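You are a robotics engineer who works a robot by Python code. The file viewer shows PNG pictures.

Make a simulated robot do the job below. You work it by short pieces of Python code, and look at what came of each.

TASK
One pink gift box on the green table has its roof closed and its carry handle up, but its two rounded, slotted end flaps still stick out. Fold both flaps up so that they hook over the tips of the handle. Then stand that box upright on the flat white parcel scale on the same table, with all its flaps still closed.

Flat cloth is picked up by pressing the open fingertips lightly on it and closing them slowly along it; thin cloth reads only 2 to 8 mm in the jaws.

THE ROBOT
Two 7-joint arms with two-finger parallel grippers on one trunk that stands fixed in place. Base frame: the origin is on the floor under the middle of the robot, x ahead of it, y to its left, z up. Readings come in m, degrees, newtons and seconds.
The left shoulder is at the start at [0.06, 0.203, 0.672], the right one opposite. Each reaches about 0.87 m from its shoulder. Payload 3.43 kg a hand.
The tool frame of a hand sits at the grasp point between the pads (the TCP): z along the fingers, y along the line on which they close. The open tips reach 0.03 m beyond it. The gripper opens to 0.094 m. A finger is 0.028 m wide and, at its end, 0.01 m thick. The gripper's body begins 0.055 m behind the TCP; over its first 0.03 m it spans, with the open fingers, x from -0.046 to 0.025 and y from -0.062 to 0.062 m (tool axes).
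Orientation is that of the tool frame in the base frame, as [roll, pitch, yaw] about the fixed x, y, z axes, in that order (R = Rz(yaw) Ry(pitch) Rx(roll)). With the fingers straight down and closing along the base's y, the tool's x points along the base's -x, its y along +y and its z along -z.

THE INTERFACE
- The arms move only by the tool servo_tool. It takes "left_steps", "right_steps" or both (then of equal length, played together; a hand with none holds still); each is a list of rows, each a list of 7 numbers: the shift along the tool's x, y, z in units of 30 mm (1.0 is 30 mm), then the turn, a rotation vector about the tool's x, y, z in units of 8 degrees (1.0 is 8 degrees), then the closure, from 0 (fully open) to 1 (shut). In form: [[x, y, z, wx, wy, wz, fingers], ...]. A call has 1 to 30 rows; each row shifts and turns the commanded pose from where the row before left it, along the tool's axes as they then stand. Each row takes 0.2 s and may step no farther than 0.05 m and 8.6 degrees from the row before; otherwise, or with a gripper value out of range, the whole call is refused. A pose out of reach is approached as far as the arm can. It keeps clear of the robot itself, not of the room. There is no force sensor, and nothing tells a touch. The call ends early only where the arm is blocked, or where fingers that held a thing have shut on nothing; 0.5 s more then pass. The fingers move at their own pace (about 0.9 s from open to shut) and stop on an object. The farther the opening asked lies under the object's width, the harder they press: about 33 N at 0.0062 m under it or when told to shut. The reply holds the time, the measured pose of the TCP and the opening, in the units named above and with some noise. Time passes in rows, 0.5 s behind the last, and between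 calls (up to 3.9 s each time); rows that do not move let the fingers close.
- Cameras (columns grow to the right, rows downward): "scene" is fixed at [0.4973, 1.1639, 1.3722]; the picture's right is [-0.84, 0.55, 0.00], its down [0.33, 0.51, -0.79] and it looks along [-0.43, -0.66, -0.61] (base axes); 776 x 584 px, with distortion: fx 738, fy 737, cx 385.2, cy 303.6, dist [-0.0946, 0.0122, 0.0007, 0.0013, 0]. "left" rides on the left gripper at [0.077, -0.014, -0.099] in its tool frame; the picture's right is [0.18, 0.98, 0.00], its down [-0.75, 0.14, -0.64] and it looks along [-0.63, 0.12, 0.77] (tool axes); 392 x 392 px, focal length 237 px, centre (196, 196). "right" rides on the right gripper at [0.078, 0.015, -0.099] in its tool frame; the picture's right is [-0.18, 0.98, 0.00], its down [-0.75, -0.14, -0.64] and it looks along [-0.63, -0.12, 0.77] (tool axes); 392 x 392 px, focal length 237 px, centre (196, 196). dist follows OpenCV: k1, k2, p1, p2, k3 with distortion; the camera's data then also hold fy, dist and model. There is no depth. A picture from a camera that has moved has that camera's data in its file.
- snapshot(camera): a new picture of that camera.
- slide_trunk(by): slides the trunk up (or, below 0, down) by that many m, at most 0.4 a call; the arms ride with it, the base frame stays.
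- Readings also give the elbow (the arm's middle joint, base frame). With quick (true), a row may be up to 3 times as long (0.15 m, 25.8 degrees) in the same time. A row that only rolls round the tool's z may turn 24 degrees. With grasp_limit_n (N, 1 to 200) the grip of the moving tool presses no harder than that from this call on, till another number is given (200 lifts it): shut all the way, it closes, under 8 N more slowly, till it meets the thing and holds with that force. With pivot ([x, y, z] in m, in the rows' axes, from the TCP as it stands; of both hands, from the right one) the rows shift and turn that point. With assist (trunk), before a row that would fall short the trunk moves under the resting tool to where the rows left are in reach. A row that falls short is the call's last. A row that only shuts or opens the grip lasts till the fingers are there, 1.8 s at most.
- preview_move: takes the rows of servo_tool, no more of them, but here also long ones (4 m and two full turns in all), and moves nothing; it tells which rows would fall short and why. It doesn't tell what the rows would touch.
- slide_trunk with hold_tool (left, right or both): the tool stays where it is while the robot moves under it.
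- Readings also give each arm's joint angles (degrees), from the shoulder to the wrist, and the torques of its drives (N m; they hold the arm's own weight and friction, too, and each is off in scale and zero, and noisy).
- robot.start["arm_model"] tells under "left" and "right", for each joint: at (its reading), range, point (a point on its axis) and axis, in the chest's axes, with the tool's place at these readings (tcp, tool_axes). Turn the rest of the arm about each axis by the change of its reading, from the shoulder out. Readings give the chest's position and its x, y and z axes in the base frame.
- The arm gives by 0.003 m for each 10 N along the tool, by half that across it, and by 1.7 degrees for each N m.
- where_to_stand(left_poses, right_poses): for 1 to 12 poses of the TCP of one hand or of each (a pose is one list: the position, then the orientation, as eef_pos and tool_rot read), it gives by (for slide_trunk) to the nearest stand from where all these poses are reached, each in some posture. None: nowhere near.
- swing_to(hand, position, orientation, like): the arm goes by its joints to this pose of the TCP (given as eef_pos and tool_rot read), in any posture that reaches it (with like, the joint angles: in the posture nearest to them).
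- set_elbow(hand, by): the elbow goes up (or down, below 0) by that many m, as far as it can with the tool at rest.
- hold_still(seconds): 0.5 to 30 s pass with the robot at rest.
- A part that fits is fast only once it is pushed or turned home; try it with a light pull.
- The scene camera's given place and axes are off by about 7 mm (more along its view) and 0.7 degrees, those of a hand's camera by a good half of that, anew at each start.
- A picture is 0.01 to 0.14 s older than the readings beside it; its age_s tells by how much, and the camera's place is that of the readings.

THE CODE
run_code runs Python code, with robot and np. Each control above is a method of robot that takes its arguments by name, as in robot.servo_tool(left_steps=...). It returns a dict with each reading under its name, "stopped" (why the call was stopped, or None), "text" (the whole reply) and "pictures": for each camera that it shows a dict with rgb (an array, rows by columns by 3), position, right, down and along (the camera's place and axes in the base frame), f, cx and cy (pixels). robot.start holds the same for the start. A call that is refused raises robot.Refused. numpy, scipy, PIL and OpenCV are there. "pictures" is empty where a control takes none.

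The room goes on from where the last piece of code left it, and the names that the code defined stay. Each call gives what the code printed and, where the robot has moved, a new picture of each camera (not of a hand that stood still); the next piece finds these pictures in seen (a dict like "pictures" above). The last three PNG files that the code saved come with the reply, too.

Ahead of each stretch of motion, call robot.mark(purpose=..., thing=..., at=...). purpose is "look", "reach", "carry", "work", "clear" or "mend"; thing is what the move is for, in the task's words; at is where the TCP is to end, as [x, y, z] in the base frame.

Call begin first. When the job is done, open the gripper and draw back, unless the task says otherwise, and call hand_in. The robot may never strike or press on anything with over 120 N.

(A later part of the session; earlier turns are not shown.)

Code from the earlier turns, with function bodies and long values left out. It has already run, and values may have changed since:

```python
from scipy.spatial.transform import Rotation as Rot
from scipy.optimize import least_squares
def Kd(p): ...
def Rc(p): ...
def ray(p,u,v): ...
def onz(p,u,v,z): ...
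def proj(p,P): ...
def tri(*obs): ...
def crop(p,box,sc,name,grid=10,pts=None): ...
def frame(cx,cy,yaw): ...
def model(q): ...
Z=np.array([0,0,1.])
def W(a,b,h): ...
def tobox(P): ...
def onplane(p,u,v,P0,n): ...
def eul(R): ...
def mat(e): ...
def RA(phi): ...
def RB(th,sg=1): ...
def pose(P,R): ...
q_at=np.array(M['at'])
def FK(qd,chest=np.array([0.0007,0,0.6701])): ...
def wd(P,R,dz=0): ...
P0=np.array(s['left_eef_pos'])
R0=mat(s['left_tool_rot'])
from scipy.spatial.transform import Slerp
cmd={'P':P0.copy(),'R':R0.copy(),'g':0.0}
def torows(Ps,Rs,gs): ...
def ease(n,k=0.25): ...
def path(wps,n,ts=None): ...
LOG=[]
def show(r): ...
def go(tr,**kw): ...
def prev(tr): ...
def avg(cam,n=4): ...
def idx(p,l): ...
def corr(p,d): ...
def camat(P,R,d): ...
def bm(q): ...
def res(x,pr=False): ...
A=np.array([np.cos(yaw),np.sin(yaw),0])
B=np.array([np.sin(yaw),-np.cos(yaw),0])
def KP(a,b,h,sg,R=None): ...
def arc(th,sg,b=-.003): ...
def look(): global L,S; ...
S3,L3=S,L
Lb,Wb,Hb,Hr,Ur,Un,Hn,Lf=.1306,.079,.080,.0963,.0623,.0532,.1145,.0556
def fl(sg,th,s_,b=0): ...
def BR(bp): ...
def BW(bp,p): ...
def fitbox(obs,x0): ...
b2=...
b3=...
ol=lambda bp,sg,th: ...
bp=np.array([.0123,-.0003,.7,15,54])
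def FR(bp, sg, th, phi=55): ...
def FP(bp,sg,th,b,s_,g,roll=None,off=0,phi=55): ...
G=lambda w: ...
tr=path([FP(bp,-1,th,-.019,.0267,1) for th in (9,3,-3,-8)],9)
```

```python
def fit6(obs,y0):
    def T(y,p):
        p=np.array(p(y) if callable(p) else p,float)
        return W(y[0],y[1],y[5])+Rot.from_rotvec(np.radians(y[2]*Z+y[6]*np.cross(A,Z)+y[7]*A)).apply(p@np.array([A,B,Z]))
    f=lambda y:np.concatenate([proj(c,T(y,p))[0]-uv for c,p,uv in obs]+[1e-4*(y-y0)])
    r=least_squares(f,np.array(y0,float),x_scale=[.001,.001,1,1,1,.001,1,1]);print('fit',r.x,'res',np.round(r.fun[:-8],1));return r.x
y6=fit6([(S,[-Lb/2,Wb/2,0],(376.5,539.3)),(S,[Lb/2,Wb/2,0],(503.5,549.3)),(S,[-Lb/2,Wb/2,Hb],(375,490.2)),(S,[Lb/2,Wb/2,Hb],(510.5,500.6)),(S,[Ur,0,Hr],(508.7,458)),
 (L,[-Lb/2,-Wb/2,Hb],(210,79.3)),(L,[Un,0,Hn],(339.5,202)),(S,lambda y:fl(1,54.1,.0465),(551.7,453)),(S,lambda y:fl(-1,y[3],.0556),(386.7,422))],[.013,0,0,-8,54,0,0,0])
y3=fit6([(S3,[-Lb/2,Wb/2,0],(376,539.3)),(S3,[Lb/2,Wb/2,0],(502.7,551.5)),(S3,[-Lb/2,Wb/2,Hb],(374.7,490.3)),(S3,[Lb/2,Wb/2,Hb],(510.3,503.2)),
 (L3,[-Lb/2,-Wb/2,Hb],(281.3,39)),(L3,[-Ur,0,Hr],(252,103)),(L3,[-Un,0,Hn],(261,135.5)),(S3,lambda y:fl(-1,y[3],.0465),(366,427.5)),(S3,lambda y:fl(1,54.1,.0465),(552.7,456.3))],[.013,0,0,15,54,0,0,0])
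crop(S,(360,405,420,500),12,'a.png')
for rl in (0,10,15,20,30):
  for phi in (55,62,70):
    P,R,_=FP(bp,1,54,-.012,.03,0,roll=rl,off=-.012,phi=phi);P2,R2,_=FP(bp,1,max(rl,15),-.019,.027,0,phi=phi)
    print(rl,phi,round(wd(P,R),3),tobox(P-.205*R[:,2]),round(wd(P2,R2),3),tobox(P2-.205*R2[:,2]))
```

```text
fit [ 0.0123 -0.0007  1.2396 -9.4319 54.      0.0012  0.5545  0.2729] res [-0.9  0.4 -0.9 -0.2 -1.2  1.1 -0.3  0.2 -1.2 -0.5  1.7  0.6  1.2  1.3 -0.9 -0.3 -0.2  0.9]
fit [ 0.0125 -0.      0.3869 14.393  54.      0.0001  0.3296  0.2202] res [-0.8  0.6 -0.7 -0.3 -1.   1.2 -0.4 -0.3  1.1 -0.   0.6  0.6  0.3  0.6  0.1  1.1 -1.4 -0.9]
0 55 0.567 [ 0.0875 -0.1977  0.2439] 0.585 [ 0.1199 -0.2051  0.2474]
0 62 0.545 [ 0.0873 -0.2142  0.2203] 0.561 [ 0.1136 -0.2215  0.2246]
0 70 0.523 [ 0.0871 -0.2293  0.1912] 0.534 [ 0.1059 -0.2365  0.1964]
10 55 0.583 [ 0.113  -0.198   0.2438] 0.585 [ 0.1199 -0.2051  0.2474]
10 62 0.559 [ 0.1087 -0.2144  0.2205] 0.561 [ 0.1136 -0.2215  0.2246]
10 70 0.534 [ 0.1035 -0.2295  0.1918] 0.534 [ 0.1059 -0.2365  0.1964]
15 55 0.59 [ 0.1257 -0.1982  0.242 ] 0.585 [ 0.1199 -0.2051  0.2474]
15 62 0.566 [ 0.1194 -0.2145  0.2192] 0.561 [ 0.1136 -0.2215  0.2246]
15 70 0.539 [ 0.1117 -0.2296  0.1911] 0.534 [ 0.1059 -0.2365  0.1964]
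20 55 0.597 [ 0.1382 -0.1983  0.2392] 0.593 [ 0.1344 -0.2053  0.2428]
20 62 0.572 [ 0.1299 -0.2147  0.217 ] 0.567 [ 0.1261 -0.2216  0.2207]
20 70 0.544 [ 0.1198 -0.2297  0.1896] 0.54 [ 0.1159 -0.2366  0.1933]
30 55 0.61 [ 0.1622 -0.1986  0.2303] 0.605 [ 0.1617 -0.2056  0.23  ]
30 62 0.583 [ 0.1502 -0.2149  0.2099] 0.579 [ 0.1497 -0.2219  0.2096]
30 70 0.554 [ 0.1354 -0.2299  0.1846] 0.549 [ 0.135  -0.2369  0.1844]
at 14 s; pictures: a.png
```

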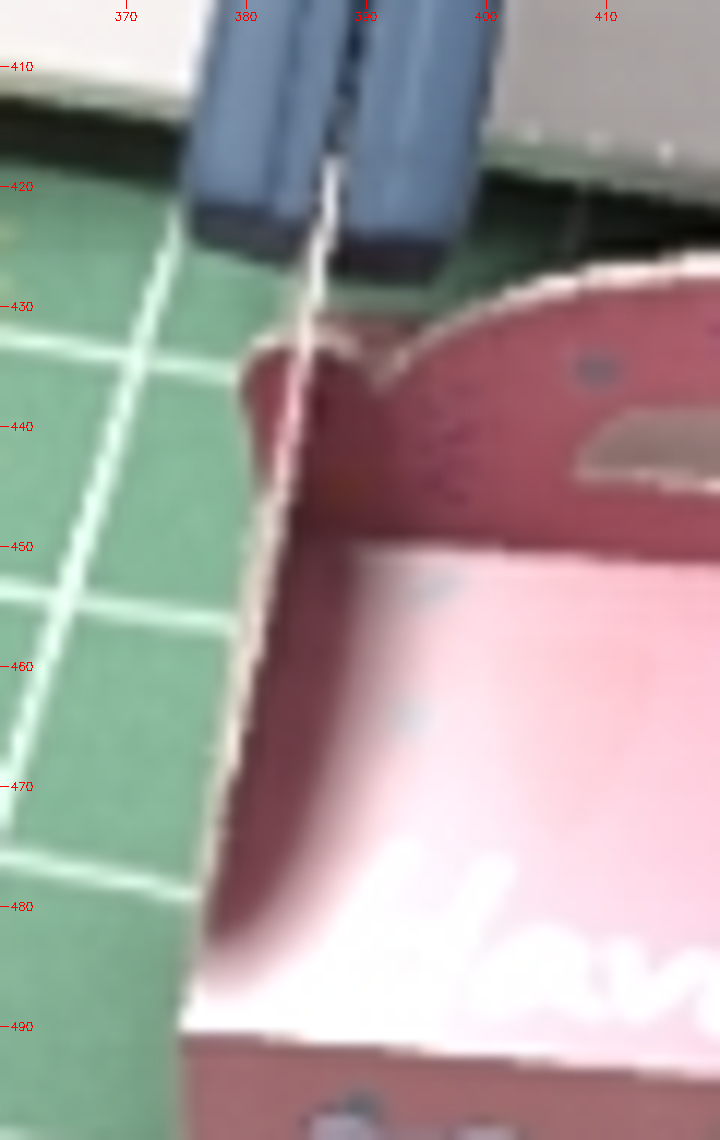

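```python
def ikstep(qd,P,R):
    qd=np.array(qd,float)
    for it in range(30):
        p,r,_=FK(qd);e=np.r_[P-p,Rot.from_matrix(R@r.T).as_rotvec()]
        if np.linalg.norm(e)<1e-5:break
        J=np.zeros((6,7))
        for i in range(7):
            d=qd.copy();d[i]+=.01;p2,r2_,_=FK(d);J[:,i]=np.r_[p2-p,Rot.from_matrix(r2_@r.T).as_rotvec()]/.01
        qd+=np.clip(np.linalg.pinv(J)@e,-4,4)
    return qd
def swivel(qd):
    _,_,p=FK(qd);u=p[5]-p[1];u/=np.linalg.norm(u);e=p[3]-p[1];e-=u*(e@u);v=Z-u*u[2];v/=np.linalg.norm(v)
    return np.degrees(np.arctan2(np.cross(v,e)@u,v@e))
qq=q_at.copy();Pp,Rp=P0,R0
for r in LOG:
    P,R=np.array(r['left_eef_pos']),mat(r['left_tool_rot']);sl=Slerp([0,1],Rot.from_matrix([Rp,R]))
    for u in np.linspace(0,1,10)[1:]: qq=ikstep(qq,Pp+(P-Pp)*u,sl(u).as_matrix())
    print(np.round(qq,1),r['left_joint angles'],round(swivel(qq),1),round(swivel(r['left_joint angles']),1));qq=np.array(r['left_joint angles']);Pp,Rp=P,R
def boxpts(b):
    return ol(b,-1,-6)+ol(b,1,-6)+[BW(b,[a,0,.134]) for a in np.linspace(-.04,.04,5)]+[BW(b,[a,sg*.04,.08]) for a in np.linspace(-.06,.06,5) for sg in(1,-1)]
OB={'box2':np.array(boxpts(b2)),'box3':np.array(boxpts(b3)),'peg':np.array([W(a,b,.34) for a in np.linspace(.14,.24,6) for b in(-.2,-.24)]),
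    'black':np.array([W(a,b,.125) for a in np.linspace(.11,.24,5) for b in(-.28,-.33,-.38)])}
def segd(X,p,q_):
    d=q_-p;t=np.clip((X-p)@d/(d@d),0,1);return np.linalg.norm(X-p-t[:,None]*d,axis=1).min()
def clear(qd):
    P,R,p=FK(qd);cam=P+R@[.09,-.014,-.105]
    segs={'upper':(p[2],p[3]),'fore':(p[4],p[5]),'hand':(p[5],P-.06*R[:,2]),'cam':(cam,cam+1e-4)}
    return {o:min((round(float(segd(X,*sg)),3),k) for k,sg in segs.items()) for o,X in OB.items()}
def sim(tr,every=3):
    qq=np.array(LOG[-1]['left_joint angles'])
    for i,(P,R) in enumerate(zip(tr[0],tr[1])):
        qq=ikstep(qq,P,R)
        if i%every==0 or i==len(tr[0])-1: print(i,np.round(qq),round(swivel(qq)),clear(qq))
bp=np.array([.0127,-.0007,1.3,-8,54])
tr=path([FP(bp,-1,-8,-.045,.045,G(.02)),FP(bp,1,54,-.055,.045,G(.045),roll=15,off=-.012),FP(bp,1,54,-.012,.035,G(.045),roll=15)],18)
sim(tr);prev(tr)
```

```text
[ 61.3 -29.1  -3.6 113.3  17.3  26.1 -33.4] [59.4, -29.5, -4.4, 113.4, 14.3, 25.8, -30.7] -14.8 -16.1
[ 58.1 -15.6  -4.7 102.8  15.3  22.5 -30.9] [57.3, -16.2, -5.4, 103.1, 15.0, 22.6, -30.8] -13.1 -13.6
[ 54.2 -14.1 -14.2  94.1  20.2  31.  -38.2] [53.7, -14.5, -14.6, 94.4, 20.0, 31.0, -38.1] -13.8 -14.2
[ 64.9 -20.9  -1.9 101.8   1.9  24.3 -32.5] [64.7, -21.3, -2.0, 102.2, 1.7, 24.3, -32.3] -11.7 -11.9
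[ 60.2 -17.2  -7.8 102.2   5.7  21.  -36.5] [59.8, -17.5, -8.2, 102.3, 5.4, 21.0, -36.3] -12.6 -12.8
[ 43.3 -14.4 -31.   94.7  32.   35.3 -46.8] [45.8, -14.4, -29.0, 94.6, 33.0, 35.8, -47.3] -15.7 -15.1
0 [ 46. -14. -29.  95.  32.  35. -47.] -15 {'box2': (0.145, 'cam'), 'box3': (0.156, 'cam'), 'peg': (0.192, 'fore'), 'black': (0.202, 'cam')}
3 [ 48. -18. -27.  96.  29.  37. -44.] -17 {'box2': (0.128, 'cam'), 'box3': (0.144, 'cam'), 'peg': (0.185, 'fore'), 'black': (0.191, 'cam')}
6 [ 45. -16. -37.  92.  36.  43. -51.] -15 {'box2': (0.136, 'cam'), 'box3': (0.112, 'cam'), 'peg': (0.147, 'fore'), 'black': (0.153, 'cam')}
9 [ 43.  -5. -57.  81.  55.  59. -63.] -1 {'box2': (0.139, 'upper'), 'box3': (0.082, 'cam'), 'peg': (0.098, 'fore'), 'black': (0.098, 'cam')}
12 [ 55.  10. -66.  72.  75.  77. -68.] 22 {'box2': (0.099, 'upper'), 'box3': (0.081, 'cam'), 'peg': (0.088, 'fore'), 'black': (0.072, 'cam')}
15 [ 60.  16. -64.  66.  81.  78. -66.] 29 {'box2': (0.08, 'upper'), 'box3': (0.11, 'cam'), 'peg': (0.097, 'fore'), 'black': (0.1, 'cam')}
17 [ 61.  18. -64.  64.  82.  78. -65.] 30 {'box2': (0.074, 'upper'), 'box3': (0.123, 'cam'), 'peg': (0.098, 'fore'), 'black': (0.113, 'cam')}
every row is in reach
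at 14 s; pictures: scene
```

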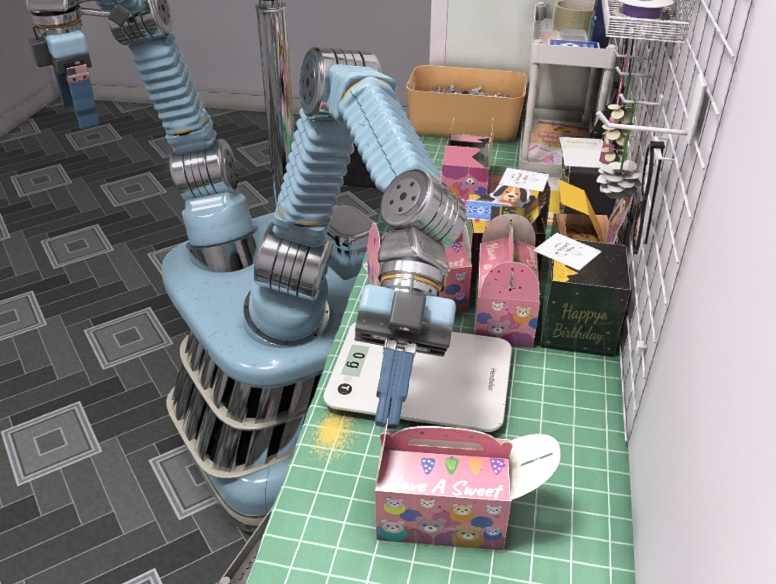

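```python
def cat(*ts): return tuple(np.concatenate([t[i] for t in ts]) for i in range(3))
def hold(g,tr=None): 
    P,R=(cmd['P'],cmd['R']) if tr is None else (tr[0][-1],tr[1][-1]);return (P[None],R[None],np.array([g]))
def PP(bp,th,roll,b,d,w,gap=0,phi=57):
    R=FR(bp,1,roll,phi);r=np.radians(roll)
    K=BW(bp,fl(1,th,Lf,b)-d*np.array([np.sin(r),0,np.cos(r)]))
    return (K-R@np.array([.014,w/2-gap,.03]),R,G(w))
t0=hold(G(.016));cmd['g']=G(.016)
tr=cat(t0,path([FP(bp,-1,-6,-.044,.046,G(.02),phi=55)],4))
robot.mark(purpose='clear',thing='near end flap of the pink gift box',at=[float(v) for v in tr[0][-1]])
r7=go(tr)
look();S7,L7=S,L
crop(L,(100,0,352,240),5,'a.png')
crop(S,(320,370,560,560),5,'b.png',pts=proj(S,ol(bp,1,54)))
crop(S,(360,405,420,500),12,'c.png')
```

```text
t 16.2 stopped None tcp [0.1907 0.7039 0.8752] box [-0.0463 -0.0601  0.1567] err mm [-0.1512 -0.175   2.4384] rot err [ 0.0561 -0.2623 -0.0667]
 w 0.0189 q [49.4, -18.8, -24.5, 96.3, 26.7, 36.2, -43.0] tq [-0.84, -7.6, 2.16, -8.19, 0.46, -0.59, -0.05] elbow [-0.0059, 0.2685, 1.0059] chest [0.0005, 0.0003, 0.6703]
at 16 s; pictures: scene, left, a.png, b.png, c.png
```

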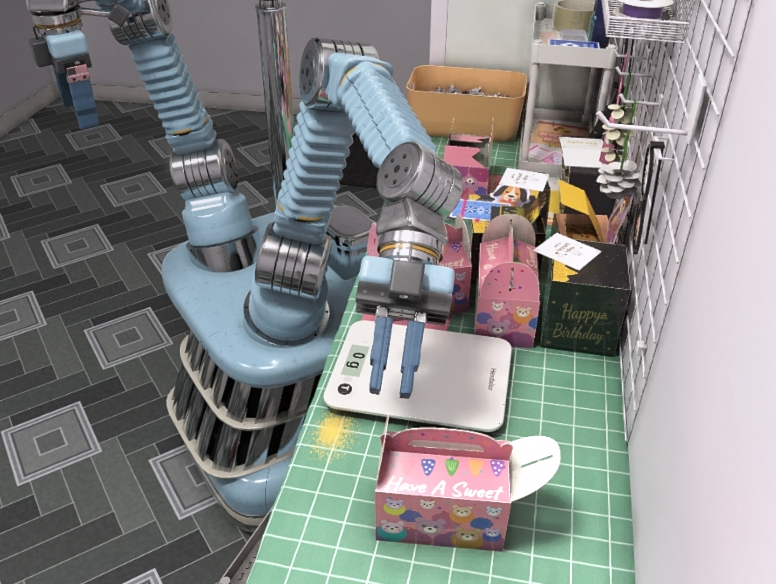

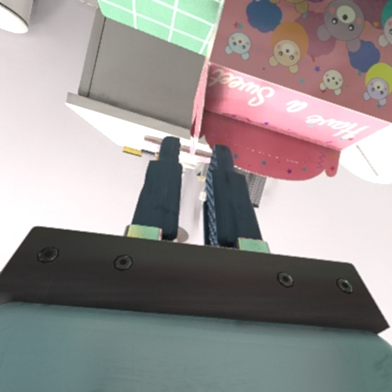

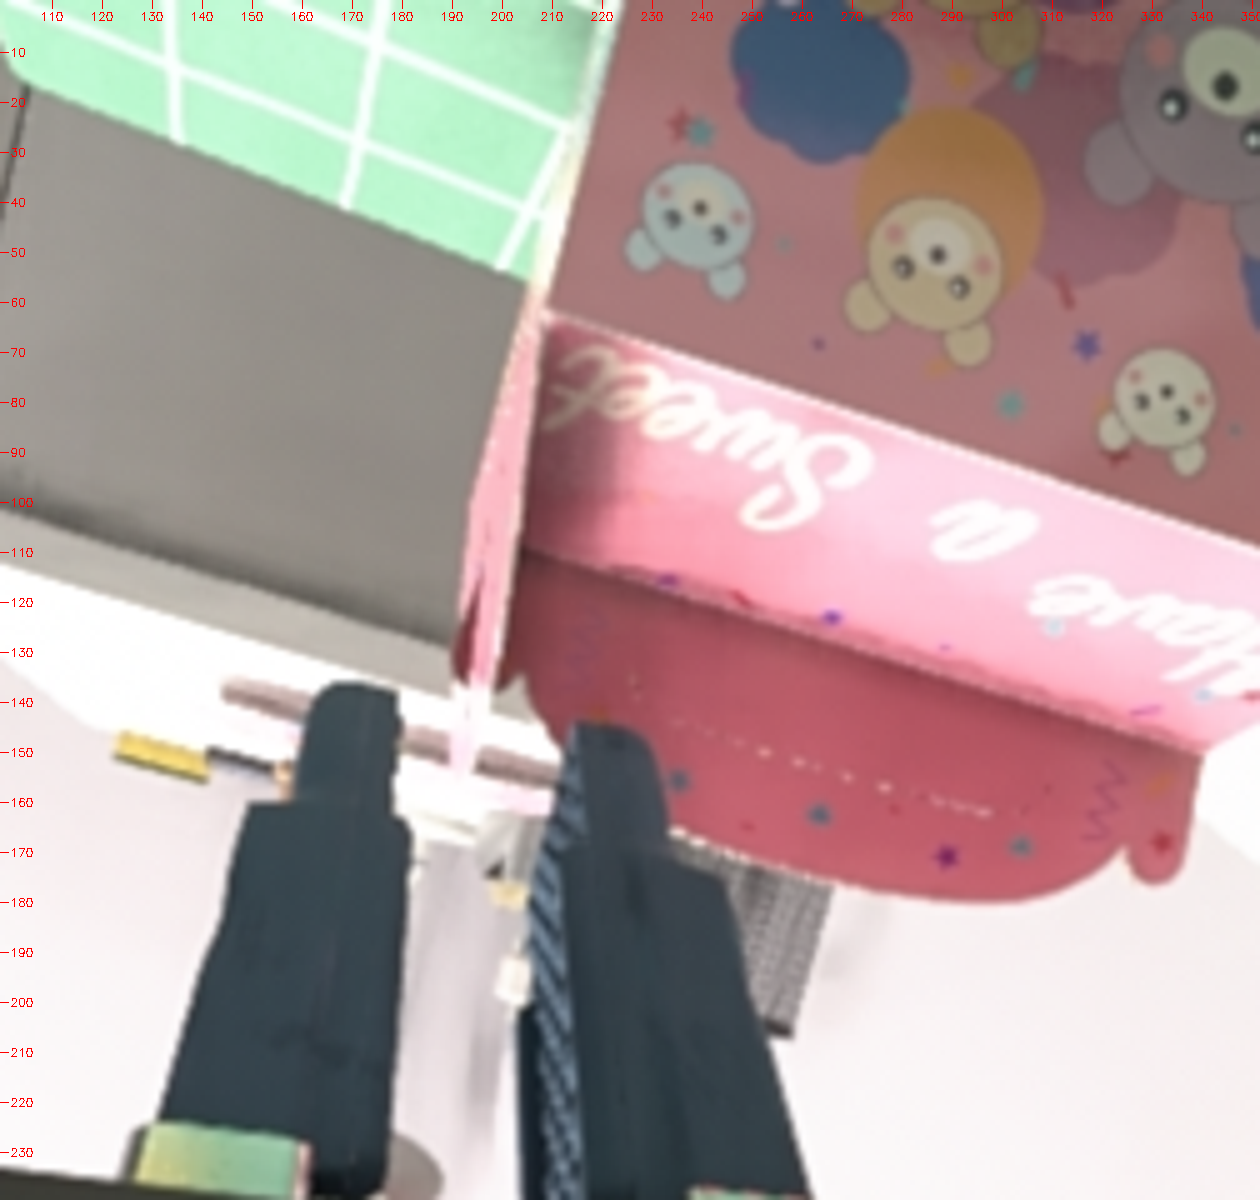

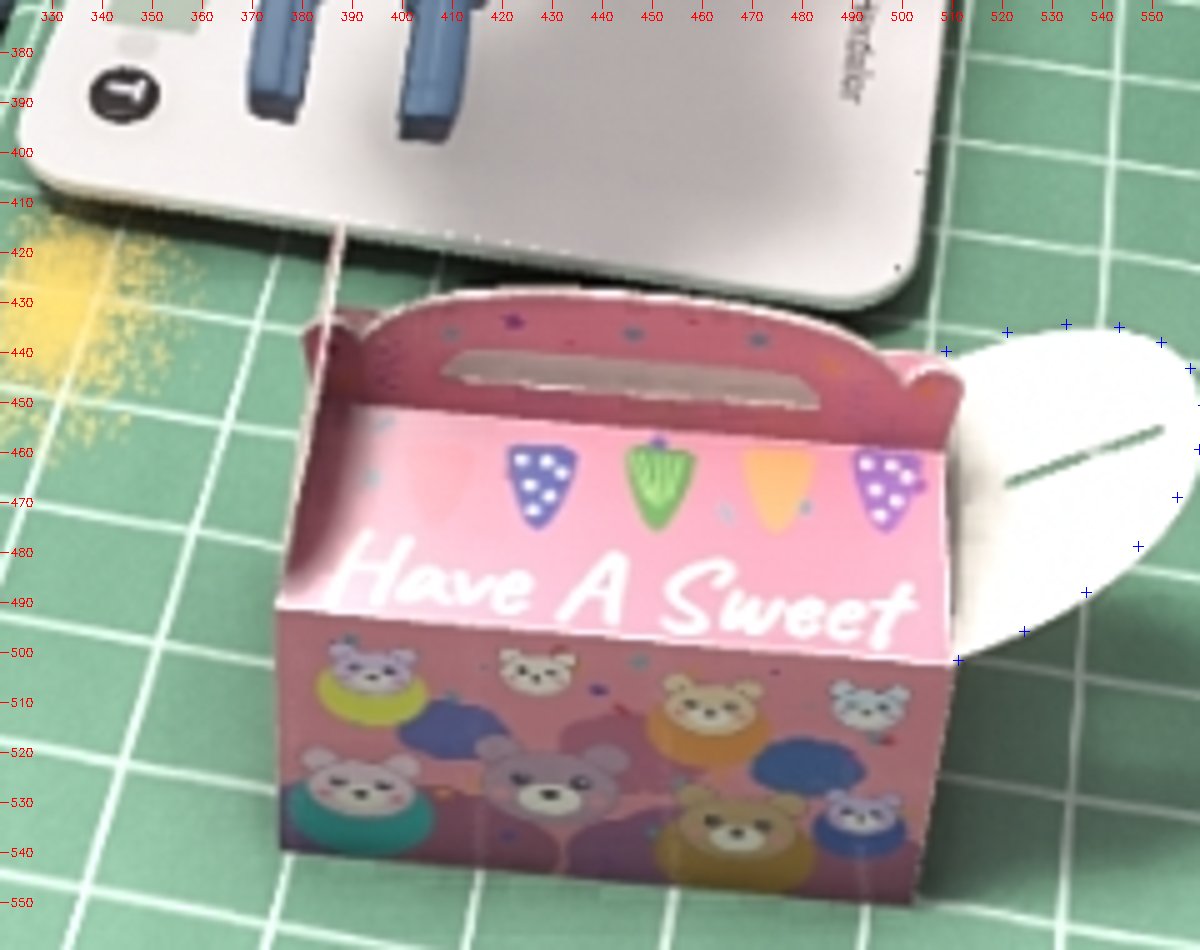

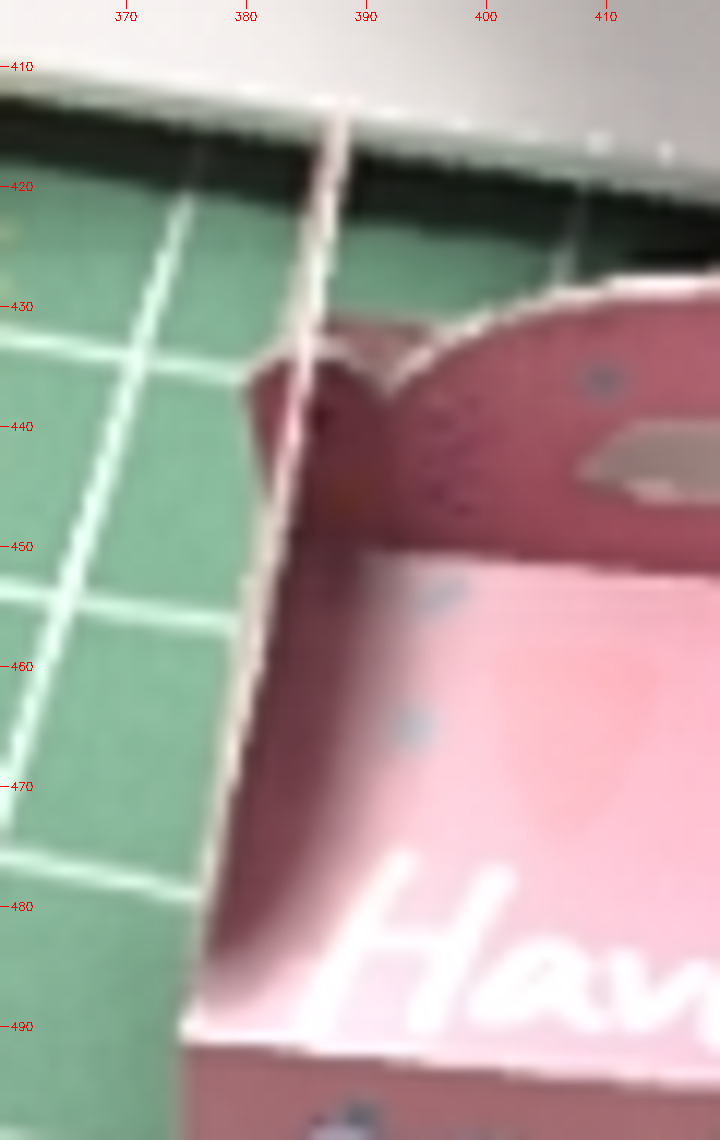

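```python
bp=fitbox([(S,[-Lb/2,Wb/2,0],(375.8,539.6)),(S,[Lb/2,Wb/2,0],(502.5,550.6)),(S,[-Lb/2,Wb/2,Hb],(374.7,491)),(S,[Lb/2,Wb/2,Hb],(510.3,502.3)),
 (L,[-Lb/2,-Wb/2,Hb],(208,62)),(L,[Ur,0,Hr],(340,150.3)),(L,[-Un,0,Hn],(204,134)),(L,[Un,0,Hn],(324.7,168))],[.013,0,0,-8,54])
tr=path([PP(bp,54,10,-.045,-.012,.034,gap=.006)],10)
sim(tr)
robot.mark(purpose='reach',thing='far end flap of the pink gift box',at=[float(v) for v in tr[0][-1]])
r8=go(tr);print(clear(r8['left_joint angles']))
look();S8,L8=S,L
crop(L,(40,0,292,240),5,'a.png',pts=proj(L,ol(bp,1,54)))
crop(S,(260,60,700,560),2,'b.png',grid=20)
```

```text
fit [ 0.0121  0.0002  0.8843 -8.     54.    ] res [-0.7  0.7 -0.5  0.5 -0.6  0.6  0.   0.3  0.2 -1.   1.1  0.8 -0.5  0.1  0.4  1.5]
0 [ 49. -18. -26.  96.  28.  37. -44.] -17 {'box2': (0.131, 'cam'), 'box3': (0.143, 'cam'), 'peg': (0.185, 'fore'), 'black': (0.188, 'cam')}
3 [ 44. -13. -41.  88.  39.  44. -55.] -13 {'box2': (0.151, 'cam'), 'box3': (0.108, 'cam'), 'peg': (0.134, 'fore'), 'black': (0.141, 'cam')}
6 [ 45.  -1. -59.  77.  59.  60. -67.] 4 {'box2': (0.13, 'upper'), 'box3': (0.092, 'cam'), 'peg': (0.089, 'fore'), 'black': (0.097, 'cam')}
9 [ 58.  11. -64.  68.  77.  75. -70.] 24 {'box2': (0.094, 'upper'), 'box3': (0.091, 'cam'), 'peg': (0.076, 'fore'), 'black': (0.081, 'cam')}
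t 19.5 stopped None tcp [0.0643 0.8059 0.8736] box [ 0.1161 -0.0635  0.1551] err mm [-1.4638  0.5139  1.0421] rot err [ 0.3036 -0.1875 -0.1942]
 w 0.0349 q [56.1, 11.8, -67.9, 68.5, 78.6, 76.9, -70.3] tq [-0.78, -14.16, -2.37, -6.66, 0.9, -0.23, 0.02] elbow [0.0764, 0.4008, 0.9534] chest [0.0018, 0.0017, 0.6708]
{'box2': (0.094, 'upper'), 'box3': (0.089, 'cam'), 'peg': (0.075, 'fore'), 'black': (0.079, 'cam')}
at 19 s; pictures: scene, left, a.png, b.png
```

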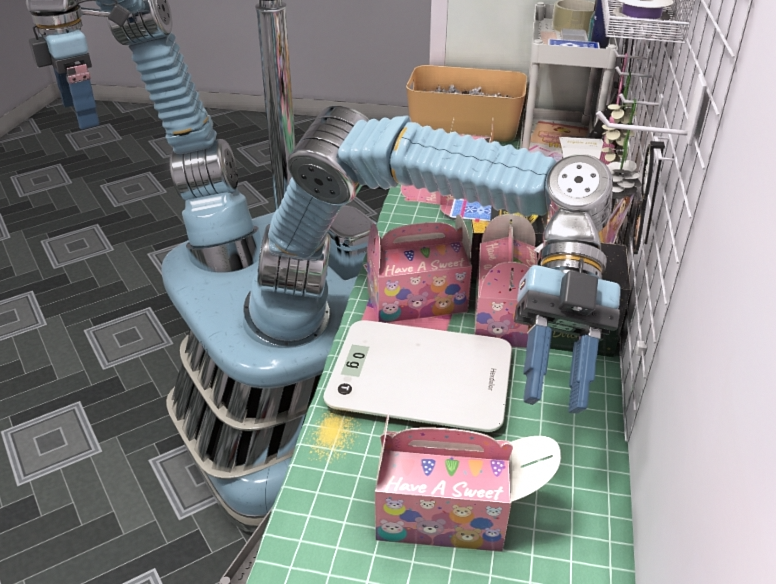

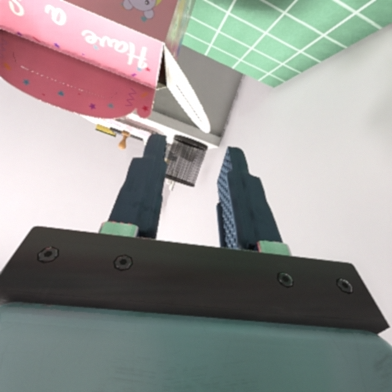

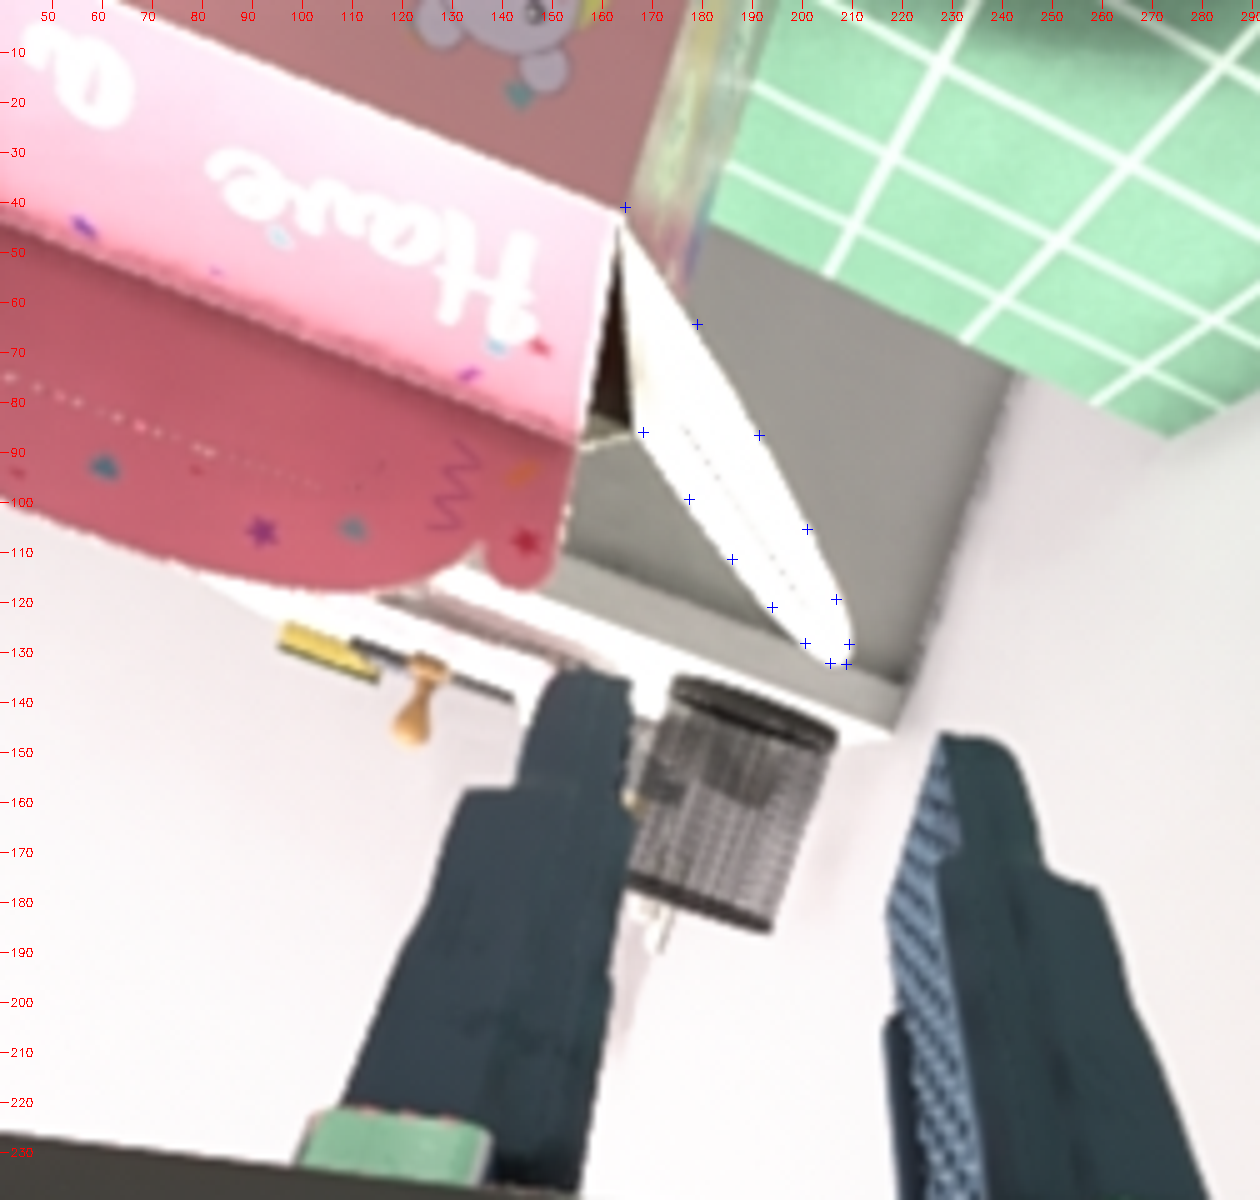

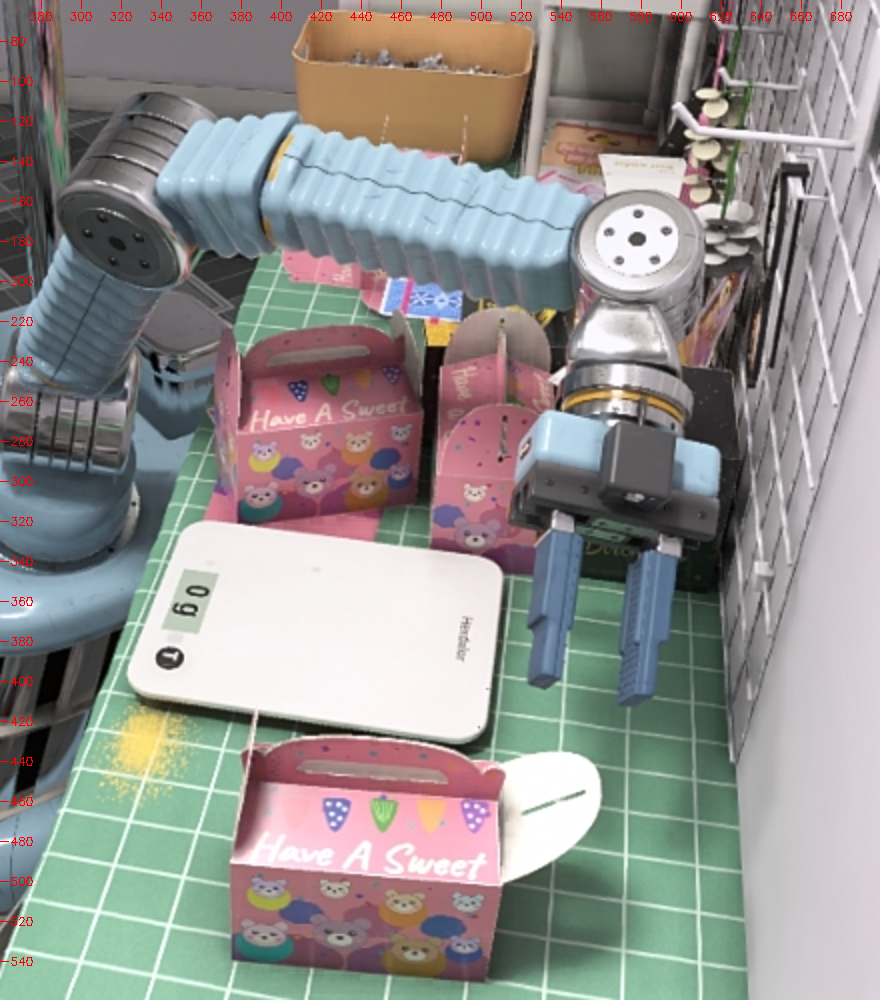

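```python
trA=path([PP(bp,54,10,-.007,.013,.029,gap=.004)],5)
sim(trA,2)
sv=dict(cmd);cmd.update(P=trA[0][-1],R=trA[1][-1],g=trA[2][-1])
trB=path([PP(bp,54,10.5,-.007,.013,.028),PP(bp,46,12,-.007,.013,.025),PP(bp,38,14,-.008,.015,.022),PP(bp,30,16,-.012,.020,.018),PP(bp,21,18,-.019,.028,.014)],10)
sim(trB,2);cmd.update(sv);prev(cat(trA,trB))
```

```text
0 [ 56.  13. -68.  68.  79.  76. -70.] 26 {'box2': (0.091, 'upper'), 'box3': (0.096, 'cam'), 'peg': (0.08, 'fore'), 'black': (0.085, 'cam')}
2 [ 57.  15. -67.  67.  81.  75. -70.] 28 {'box2': (0.085, 'upper'), 'box3': (0.114, 'cam'), 'peg': (0.092, 'fore'), 'black': (0.104, 'cam')}
4 [ 57.  17. -66.  66.  82.  74. -70.] 29 {'box2': (0.081, 'upper'), 'box3': (0.125, 'fore'), 'peg': (0.101, 'fore'), 'black': (0.119, 'cam')}
0 [ 57.  17. -66.  67.  82.  74. -70.] 29 {'box2': (0.082, 'upper'), 'box3': (0.126, 'fore'), 'peg': (0.101, 'fore'), 'black': (0.119, 'cam')}
2 [ 57.  17. -66.  66.  82.  75. -68.] 29 {'box2': (0.083, 'upper'), 'box3': (0.129, 'cam'), 'peg': (0.096, 'fore'), 'black': (0.119, 'cam')}
4 [ 57.  16. -66.  66.  82.  76. -66.] 28 {'box2': (0.083, 'upper'), 'box3': (0.129, 'cam'), 'peg': (0.093, 'fore'), 'black': (0.119, 'cam')}
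6 [ 55.  15. -66.  68.  81.  76. -65.] 27 {'box2': (0.087, 'upper'), 'box3': (0.124, 'cam'), 'peg': (0.096, 'fore'), 'black': (0.117, 'cam')}
8 [ 53.  13. -66.  70.  80.  75. -65.] 24 {'box2': (0.093, 'upper'), 'box3': (0.119, 'cam'), 'peg': (0.101, 'fore'), 'black': (0.114, 'cam')}
9 [ 53.  13. -66.  71.  80.  75. -65.] 24 {'box2': (0.093, 'upper'), 'box3': (0.117, 'cam'), 'peg': (0.102, 'fore'), 'black': (0.113, 'cam')}
every row is in reach
at 19 s; pictures: scene
```

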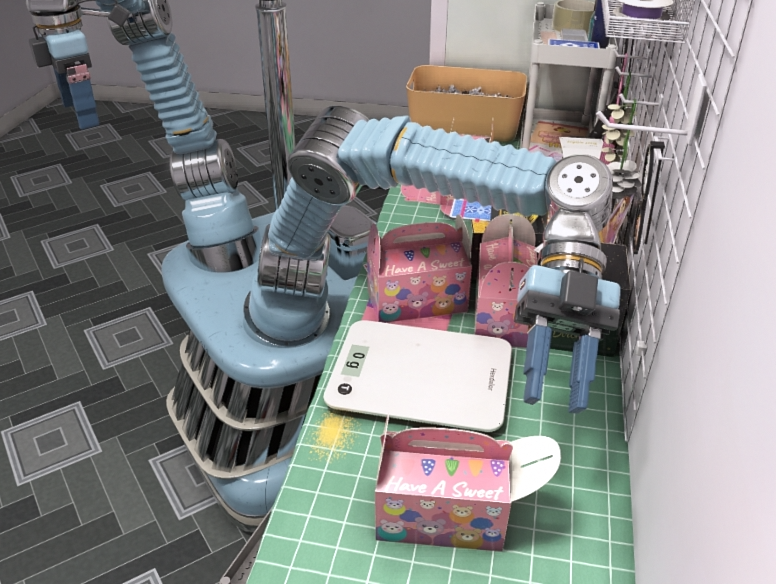

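```python
robot.mark(purpose='reach',thing='far end flap of the pink gift box',at=[float(v) for v in trA[0][-1]])
r9=go(trA)
robot.mark(purpose='work',thing='far end flap of the pink gift box',at=[float(v) for v in trB[0][-1]])
r10=go(trB);print(clear(r10['left_joint angles']))
look();S10,L10=S,L
crop(L,(40,0,292,240),5,'a.png',pts=proj(L,ol(bp,1,21)))
crop(S,(350,370,590,560),5,'b.png',pts=proj(S,ol(bp,1,21)))
```

```text
t 21.0 stopped None tcp [0.09   0.8344 0.8486] box [ 0.1148 -0.0251  0.1301] err mm [0.4881 0.813  0.7491] rot err [ 0.2389 -0.0335 -0.3646]
 w 0.029 q [57.2, 16.7, -65.7, 66.3, 81.8, 73.9, -69.5] tq [-0.9, -15.92, -2.76, -6.58, 0.96, -0.2, -0.04] elbow [0.0923, 0.4213, 0.9365] chest [0.0018, 0.0018, 0.6708]
t 23.7 stopped None tcp [0.1017 0.8103 0.853 ] box [ 0.0903 -0.036   0.1345] err mm [0.1669 1.5376 0.3579] rot err [ 0.1367  0.0719 -0.0818]
 w 0.0133 q [53.5, 12.4, -65.2, 70.6, 79.1, 75.2, -64.9] tq [-0.5, -13.6, -2.13, -7.2, 0.99, -0.09, -0.01] elbow [0.0866, 0.4008, 0.9515] chest [0.0018, 0.0018, 0.6708]
{'box2': (0.094, 'upper'), 'box3': (0.116, 'cam'), 'peg': (0.099, 'fore'), 'black': (0.112, 'cam')}
at 24 s; pictures: scene, left, a.png, b.png
```

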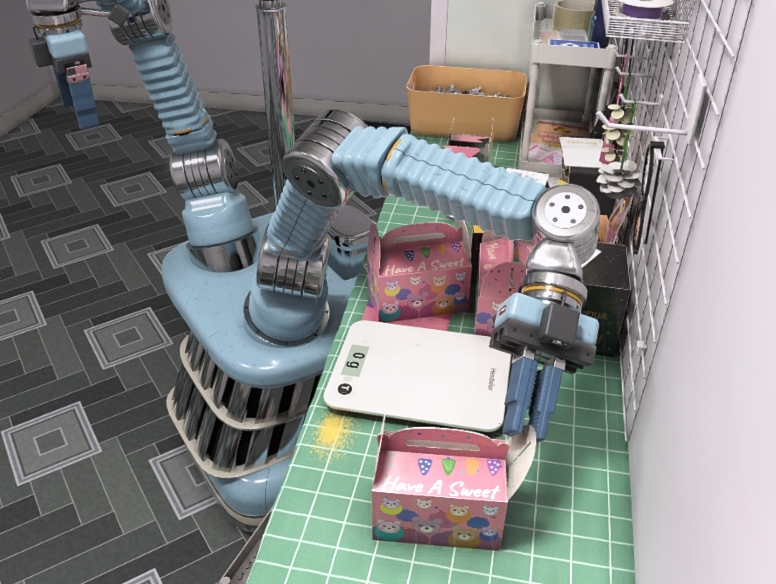

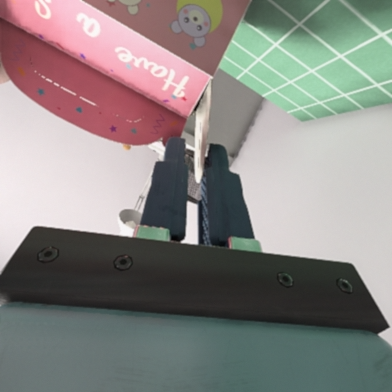

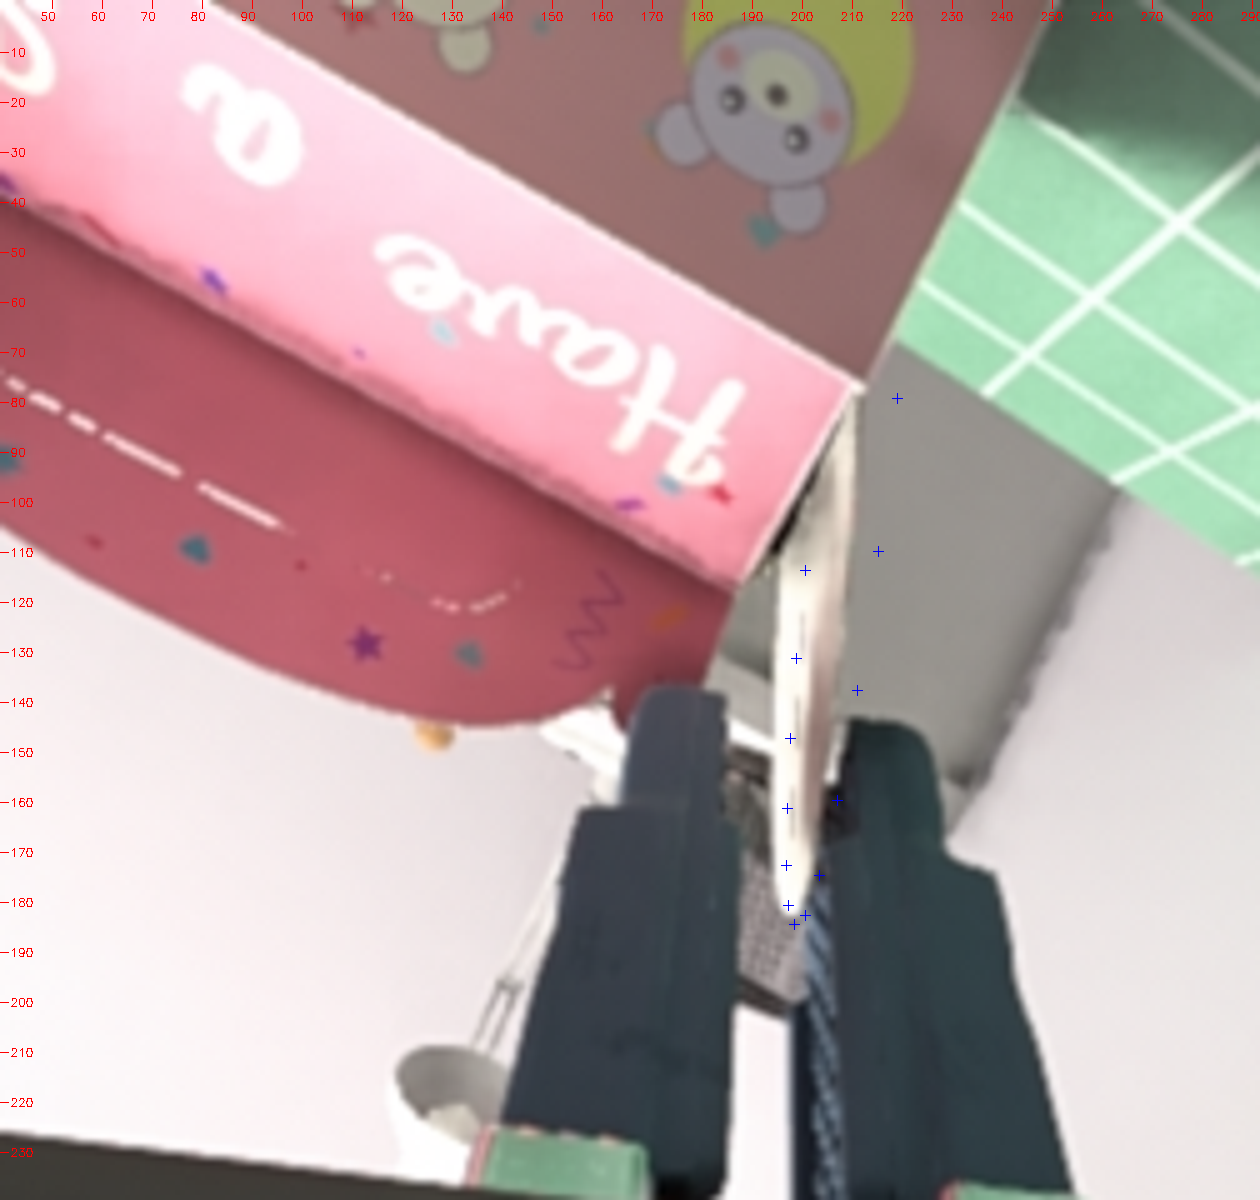

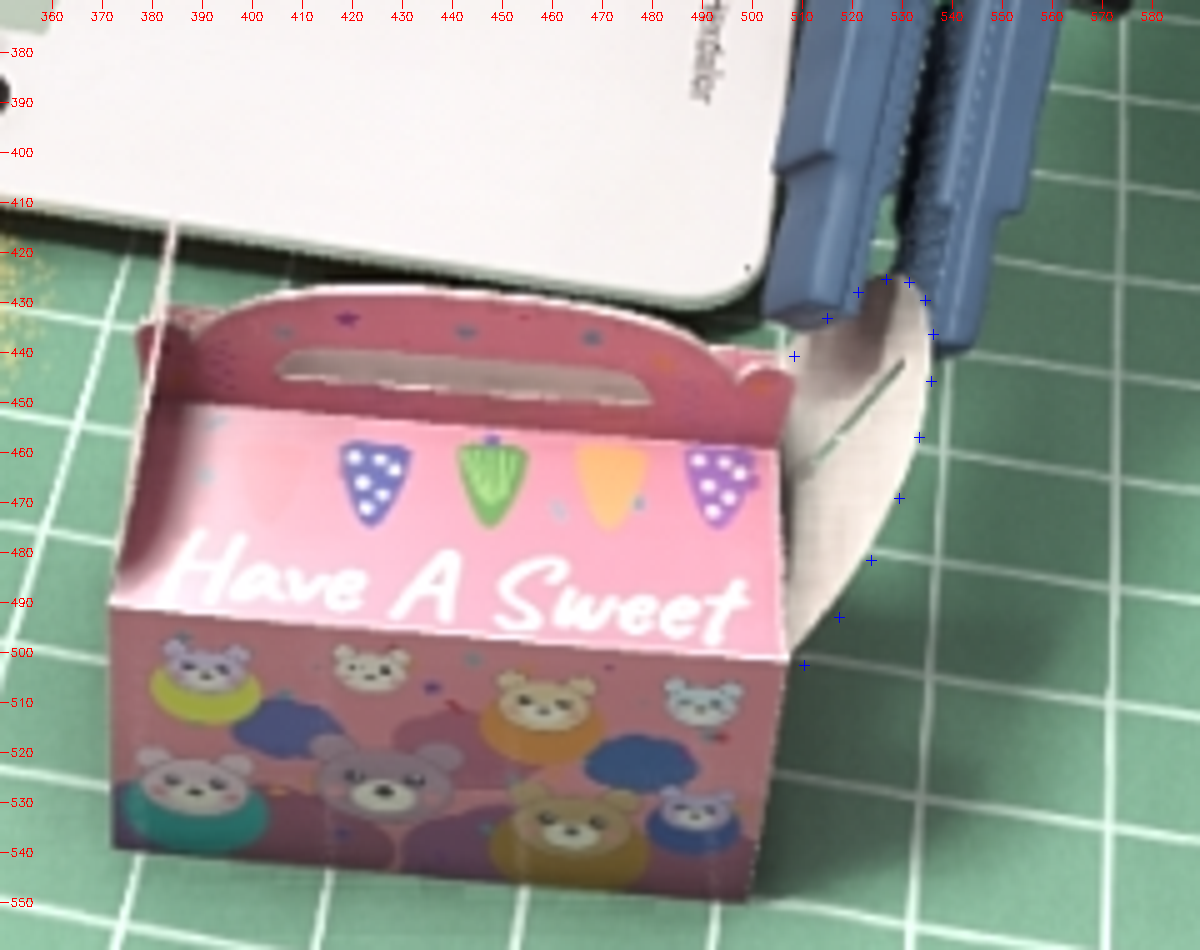

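```python
bp=fitbox([(S,[-Lb/2,Wb/2,0],(372.4,539.3)),(S,[Lb/2,Wb/2,0],(499.4,550)),(S,[-Lb/2,Wb/2,Hb],(371.4,490.5)),(S,[Lb/2,Wb/2,Hb],(507.3,501.5)),
 (L,[Lb/2,-Wb/2,Hb],(212.5,77)),(L,[Ur,0,Hr],(187.3,117.5)),(L,[Un,0,Hn],(161.3,136.5))],[.013,0,0,-8,24])
hinge=BW(bp,[Lb/2-.001,0,Hb]);ax=Rot.from_euler('z',.9,degrees=True).apply(np.cross(Z,A))
def about(d,dz=0):
    r=Rot.from_rotvec(ax*np.radians(d));return (hinge+r.apply(cmd['P']-hinge)+dz*Z,r.as_matrix()@cmd['R'],1)
t0=hold(1);cmd['g']=1
tr=cat(t0,path([about(d,-.0004) for d in(-6.5,-13,-20,-26.5)],9))
robot.mark(purpose='work',thing='far end flap of the pink gift box',at=[float(v) for v in tr[0][-1]])
r11=go(tr)
look();S11,L11=S,L
crop(L,(40,0,292,240),5,'a.png',pts=proj(L,ol(bp,1,-8)))
crop(S,(350,370,590,560),5,'b.png',pts=proj(S,ol(bp,1,-8)))
```

```text
fit [ 0.0086 -0.0003  0.8671 -8.     24.    ] res [-0.6  0.2 -0.8  0.4 -0.8  0.4 -0.6  0.4  0.6 -1.7  0.4  0.8  1.6  0.2]
t 31.4 stopped None tcp [0.1216 0.792  0.8562] box [ 0.0633 -0.0372  0.1377] err mm [-0.8179 -0.0575  1.7165] rot err [ 0.4585 -0.0295 -0.1355]
 w 0.0011 q [33.9, -7.8, -54.2, 84.9, 42.1, 37.6, -71.3] tq [-0.25, -6.78, 1.37, -8.08, 0.53, -0.49, -0.04] elbow [0.0213, 0.3301, 0.9904] chest [0.0018, 0.0016, 0.6708]
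at 31 s; pictures: scene, left, a.png, b.png
```

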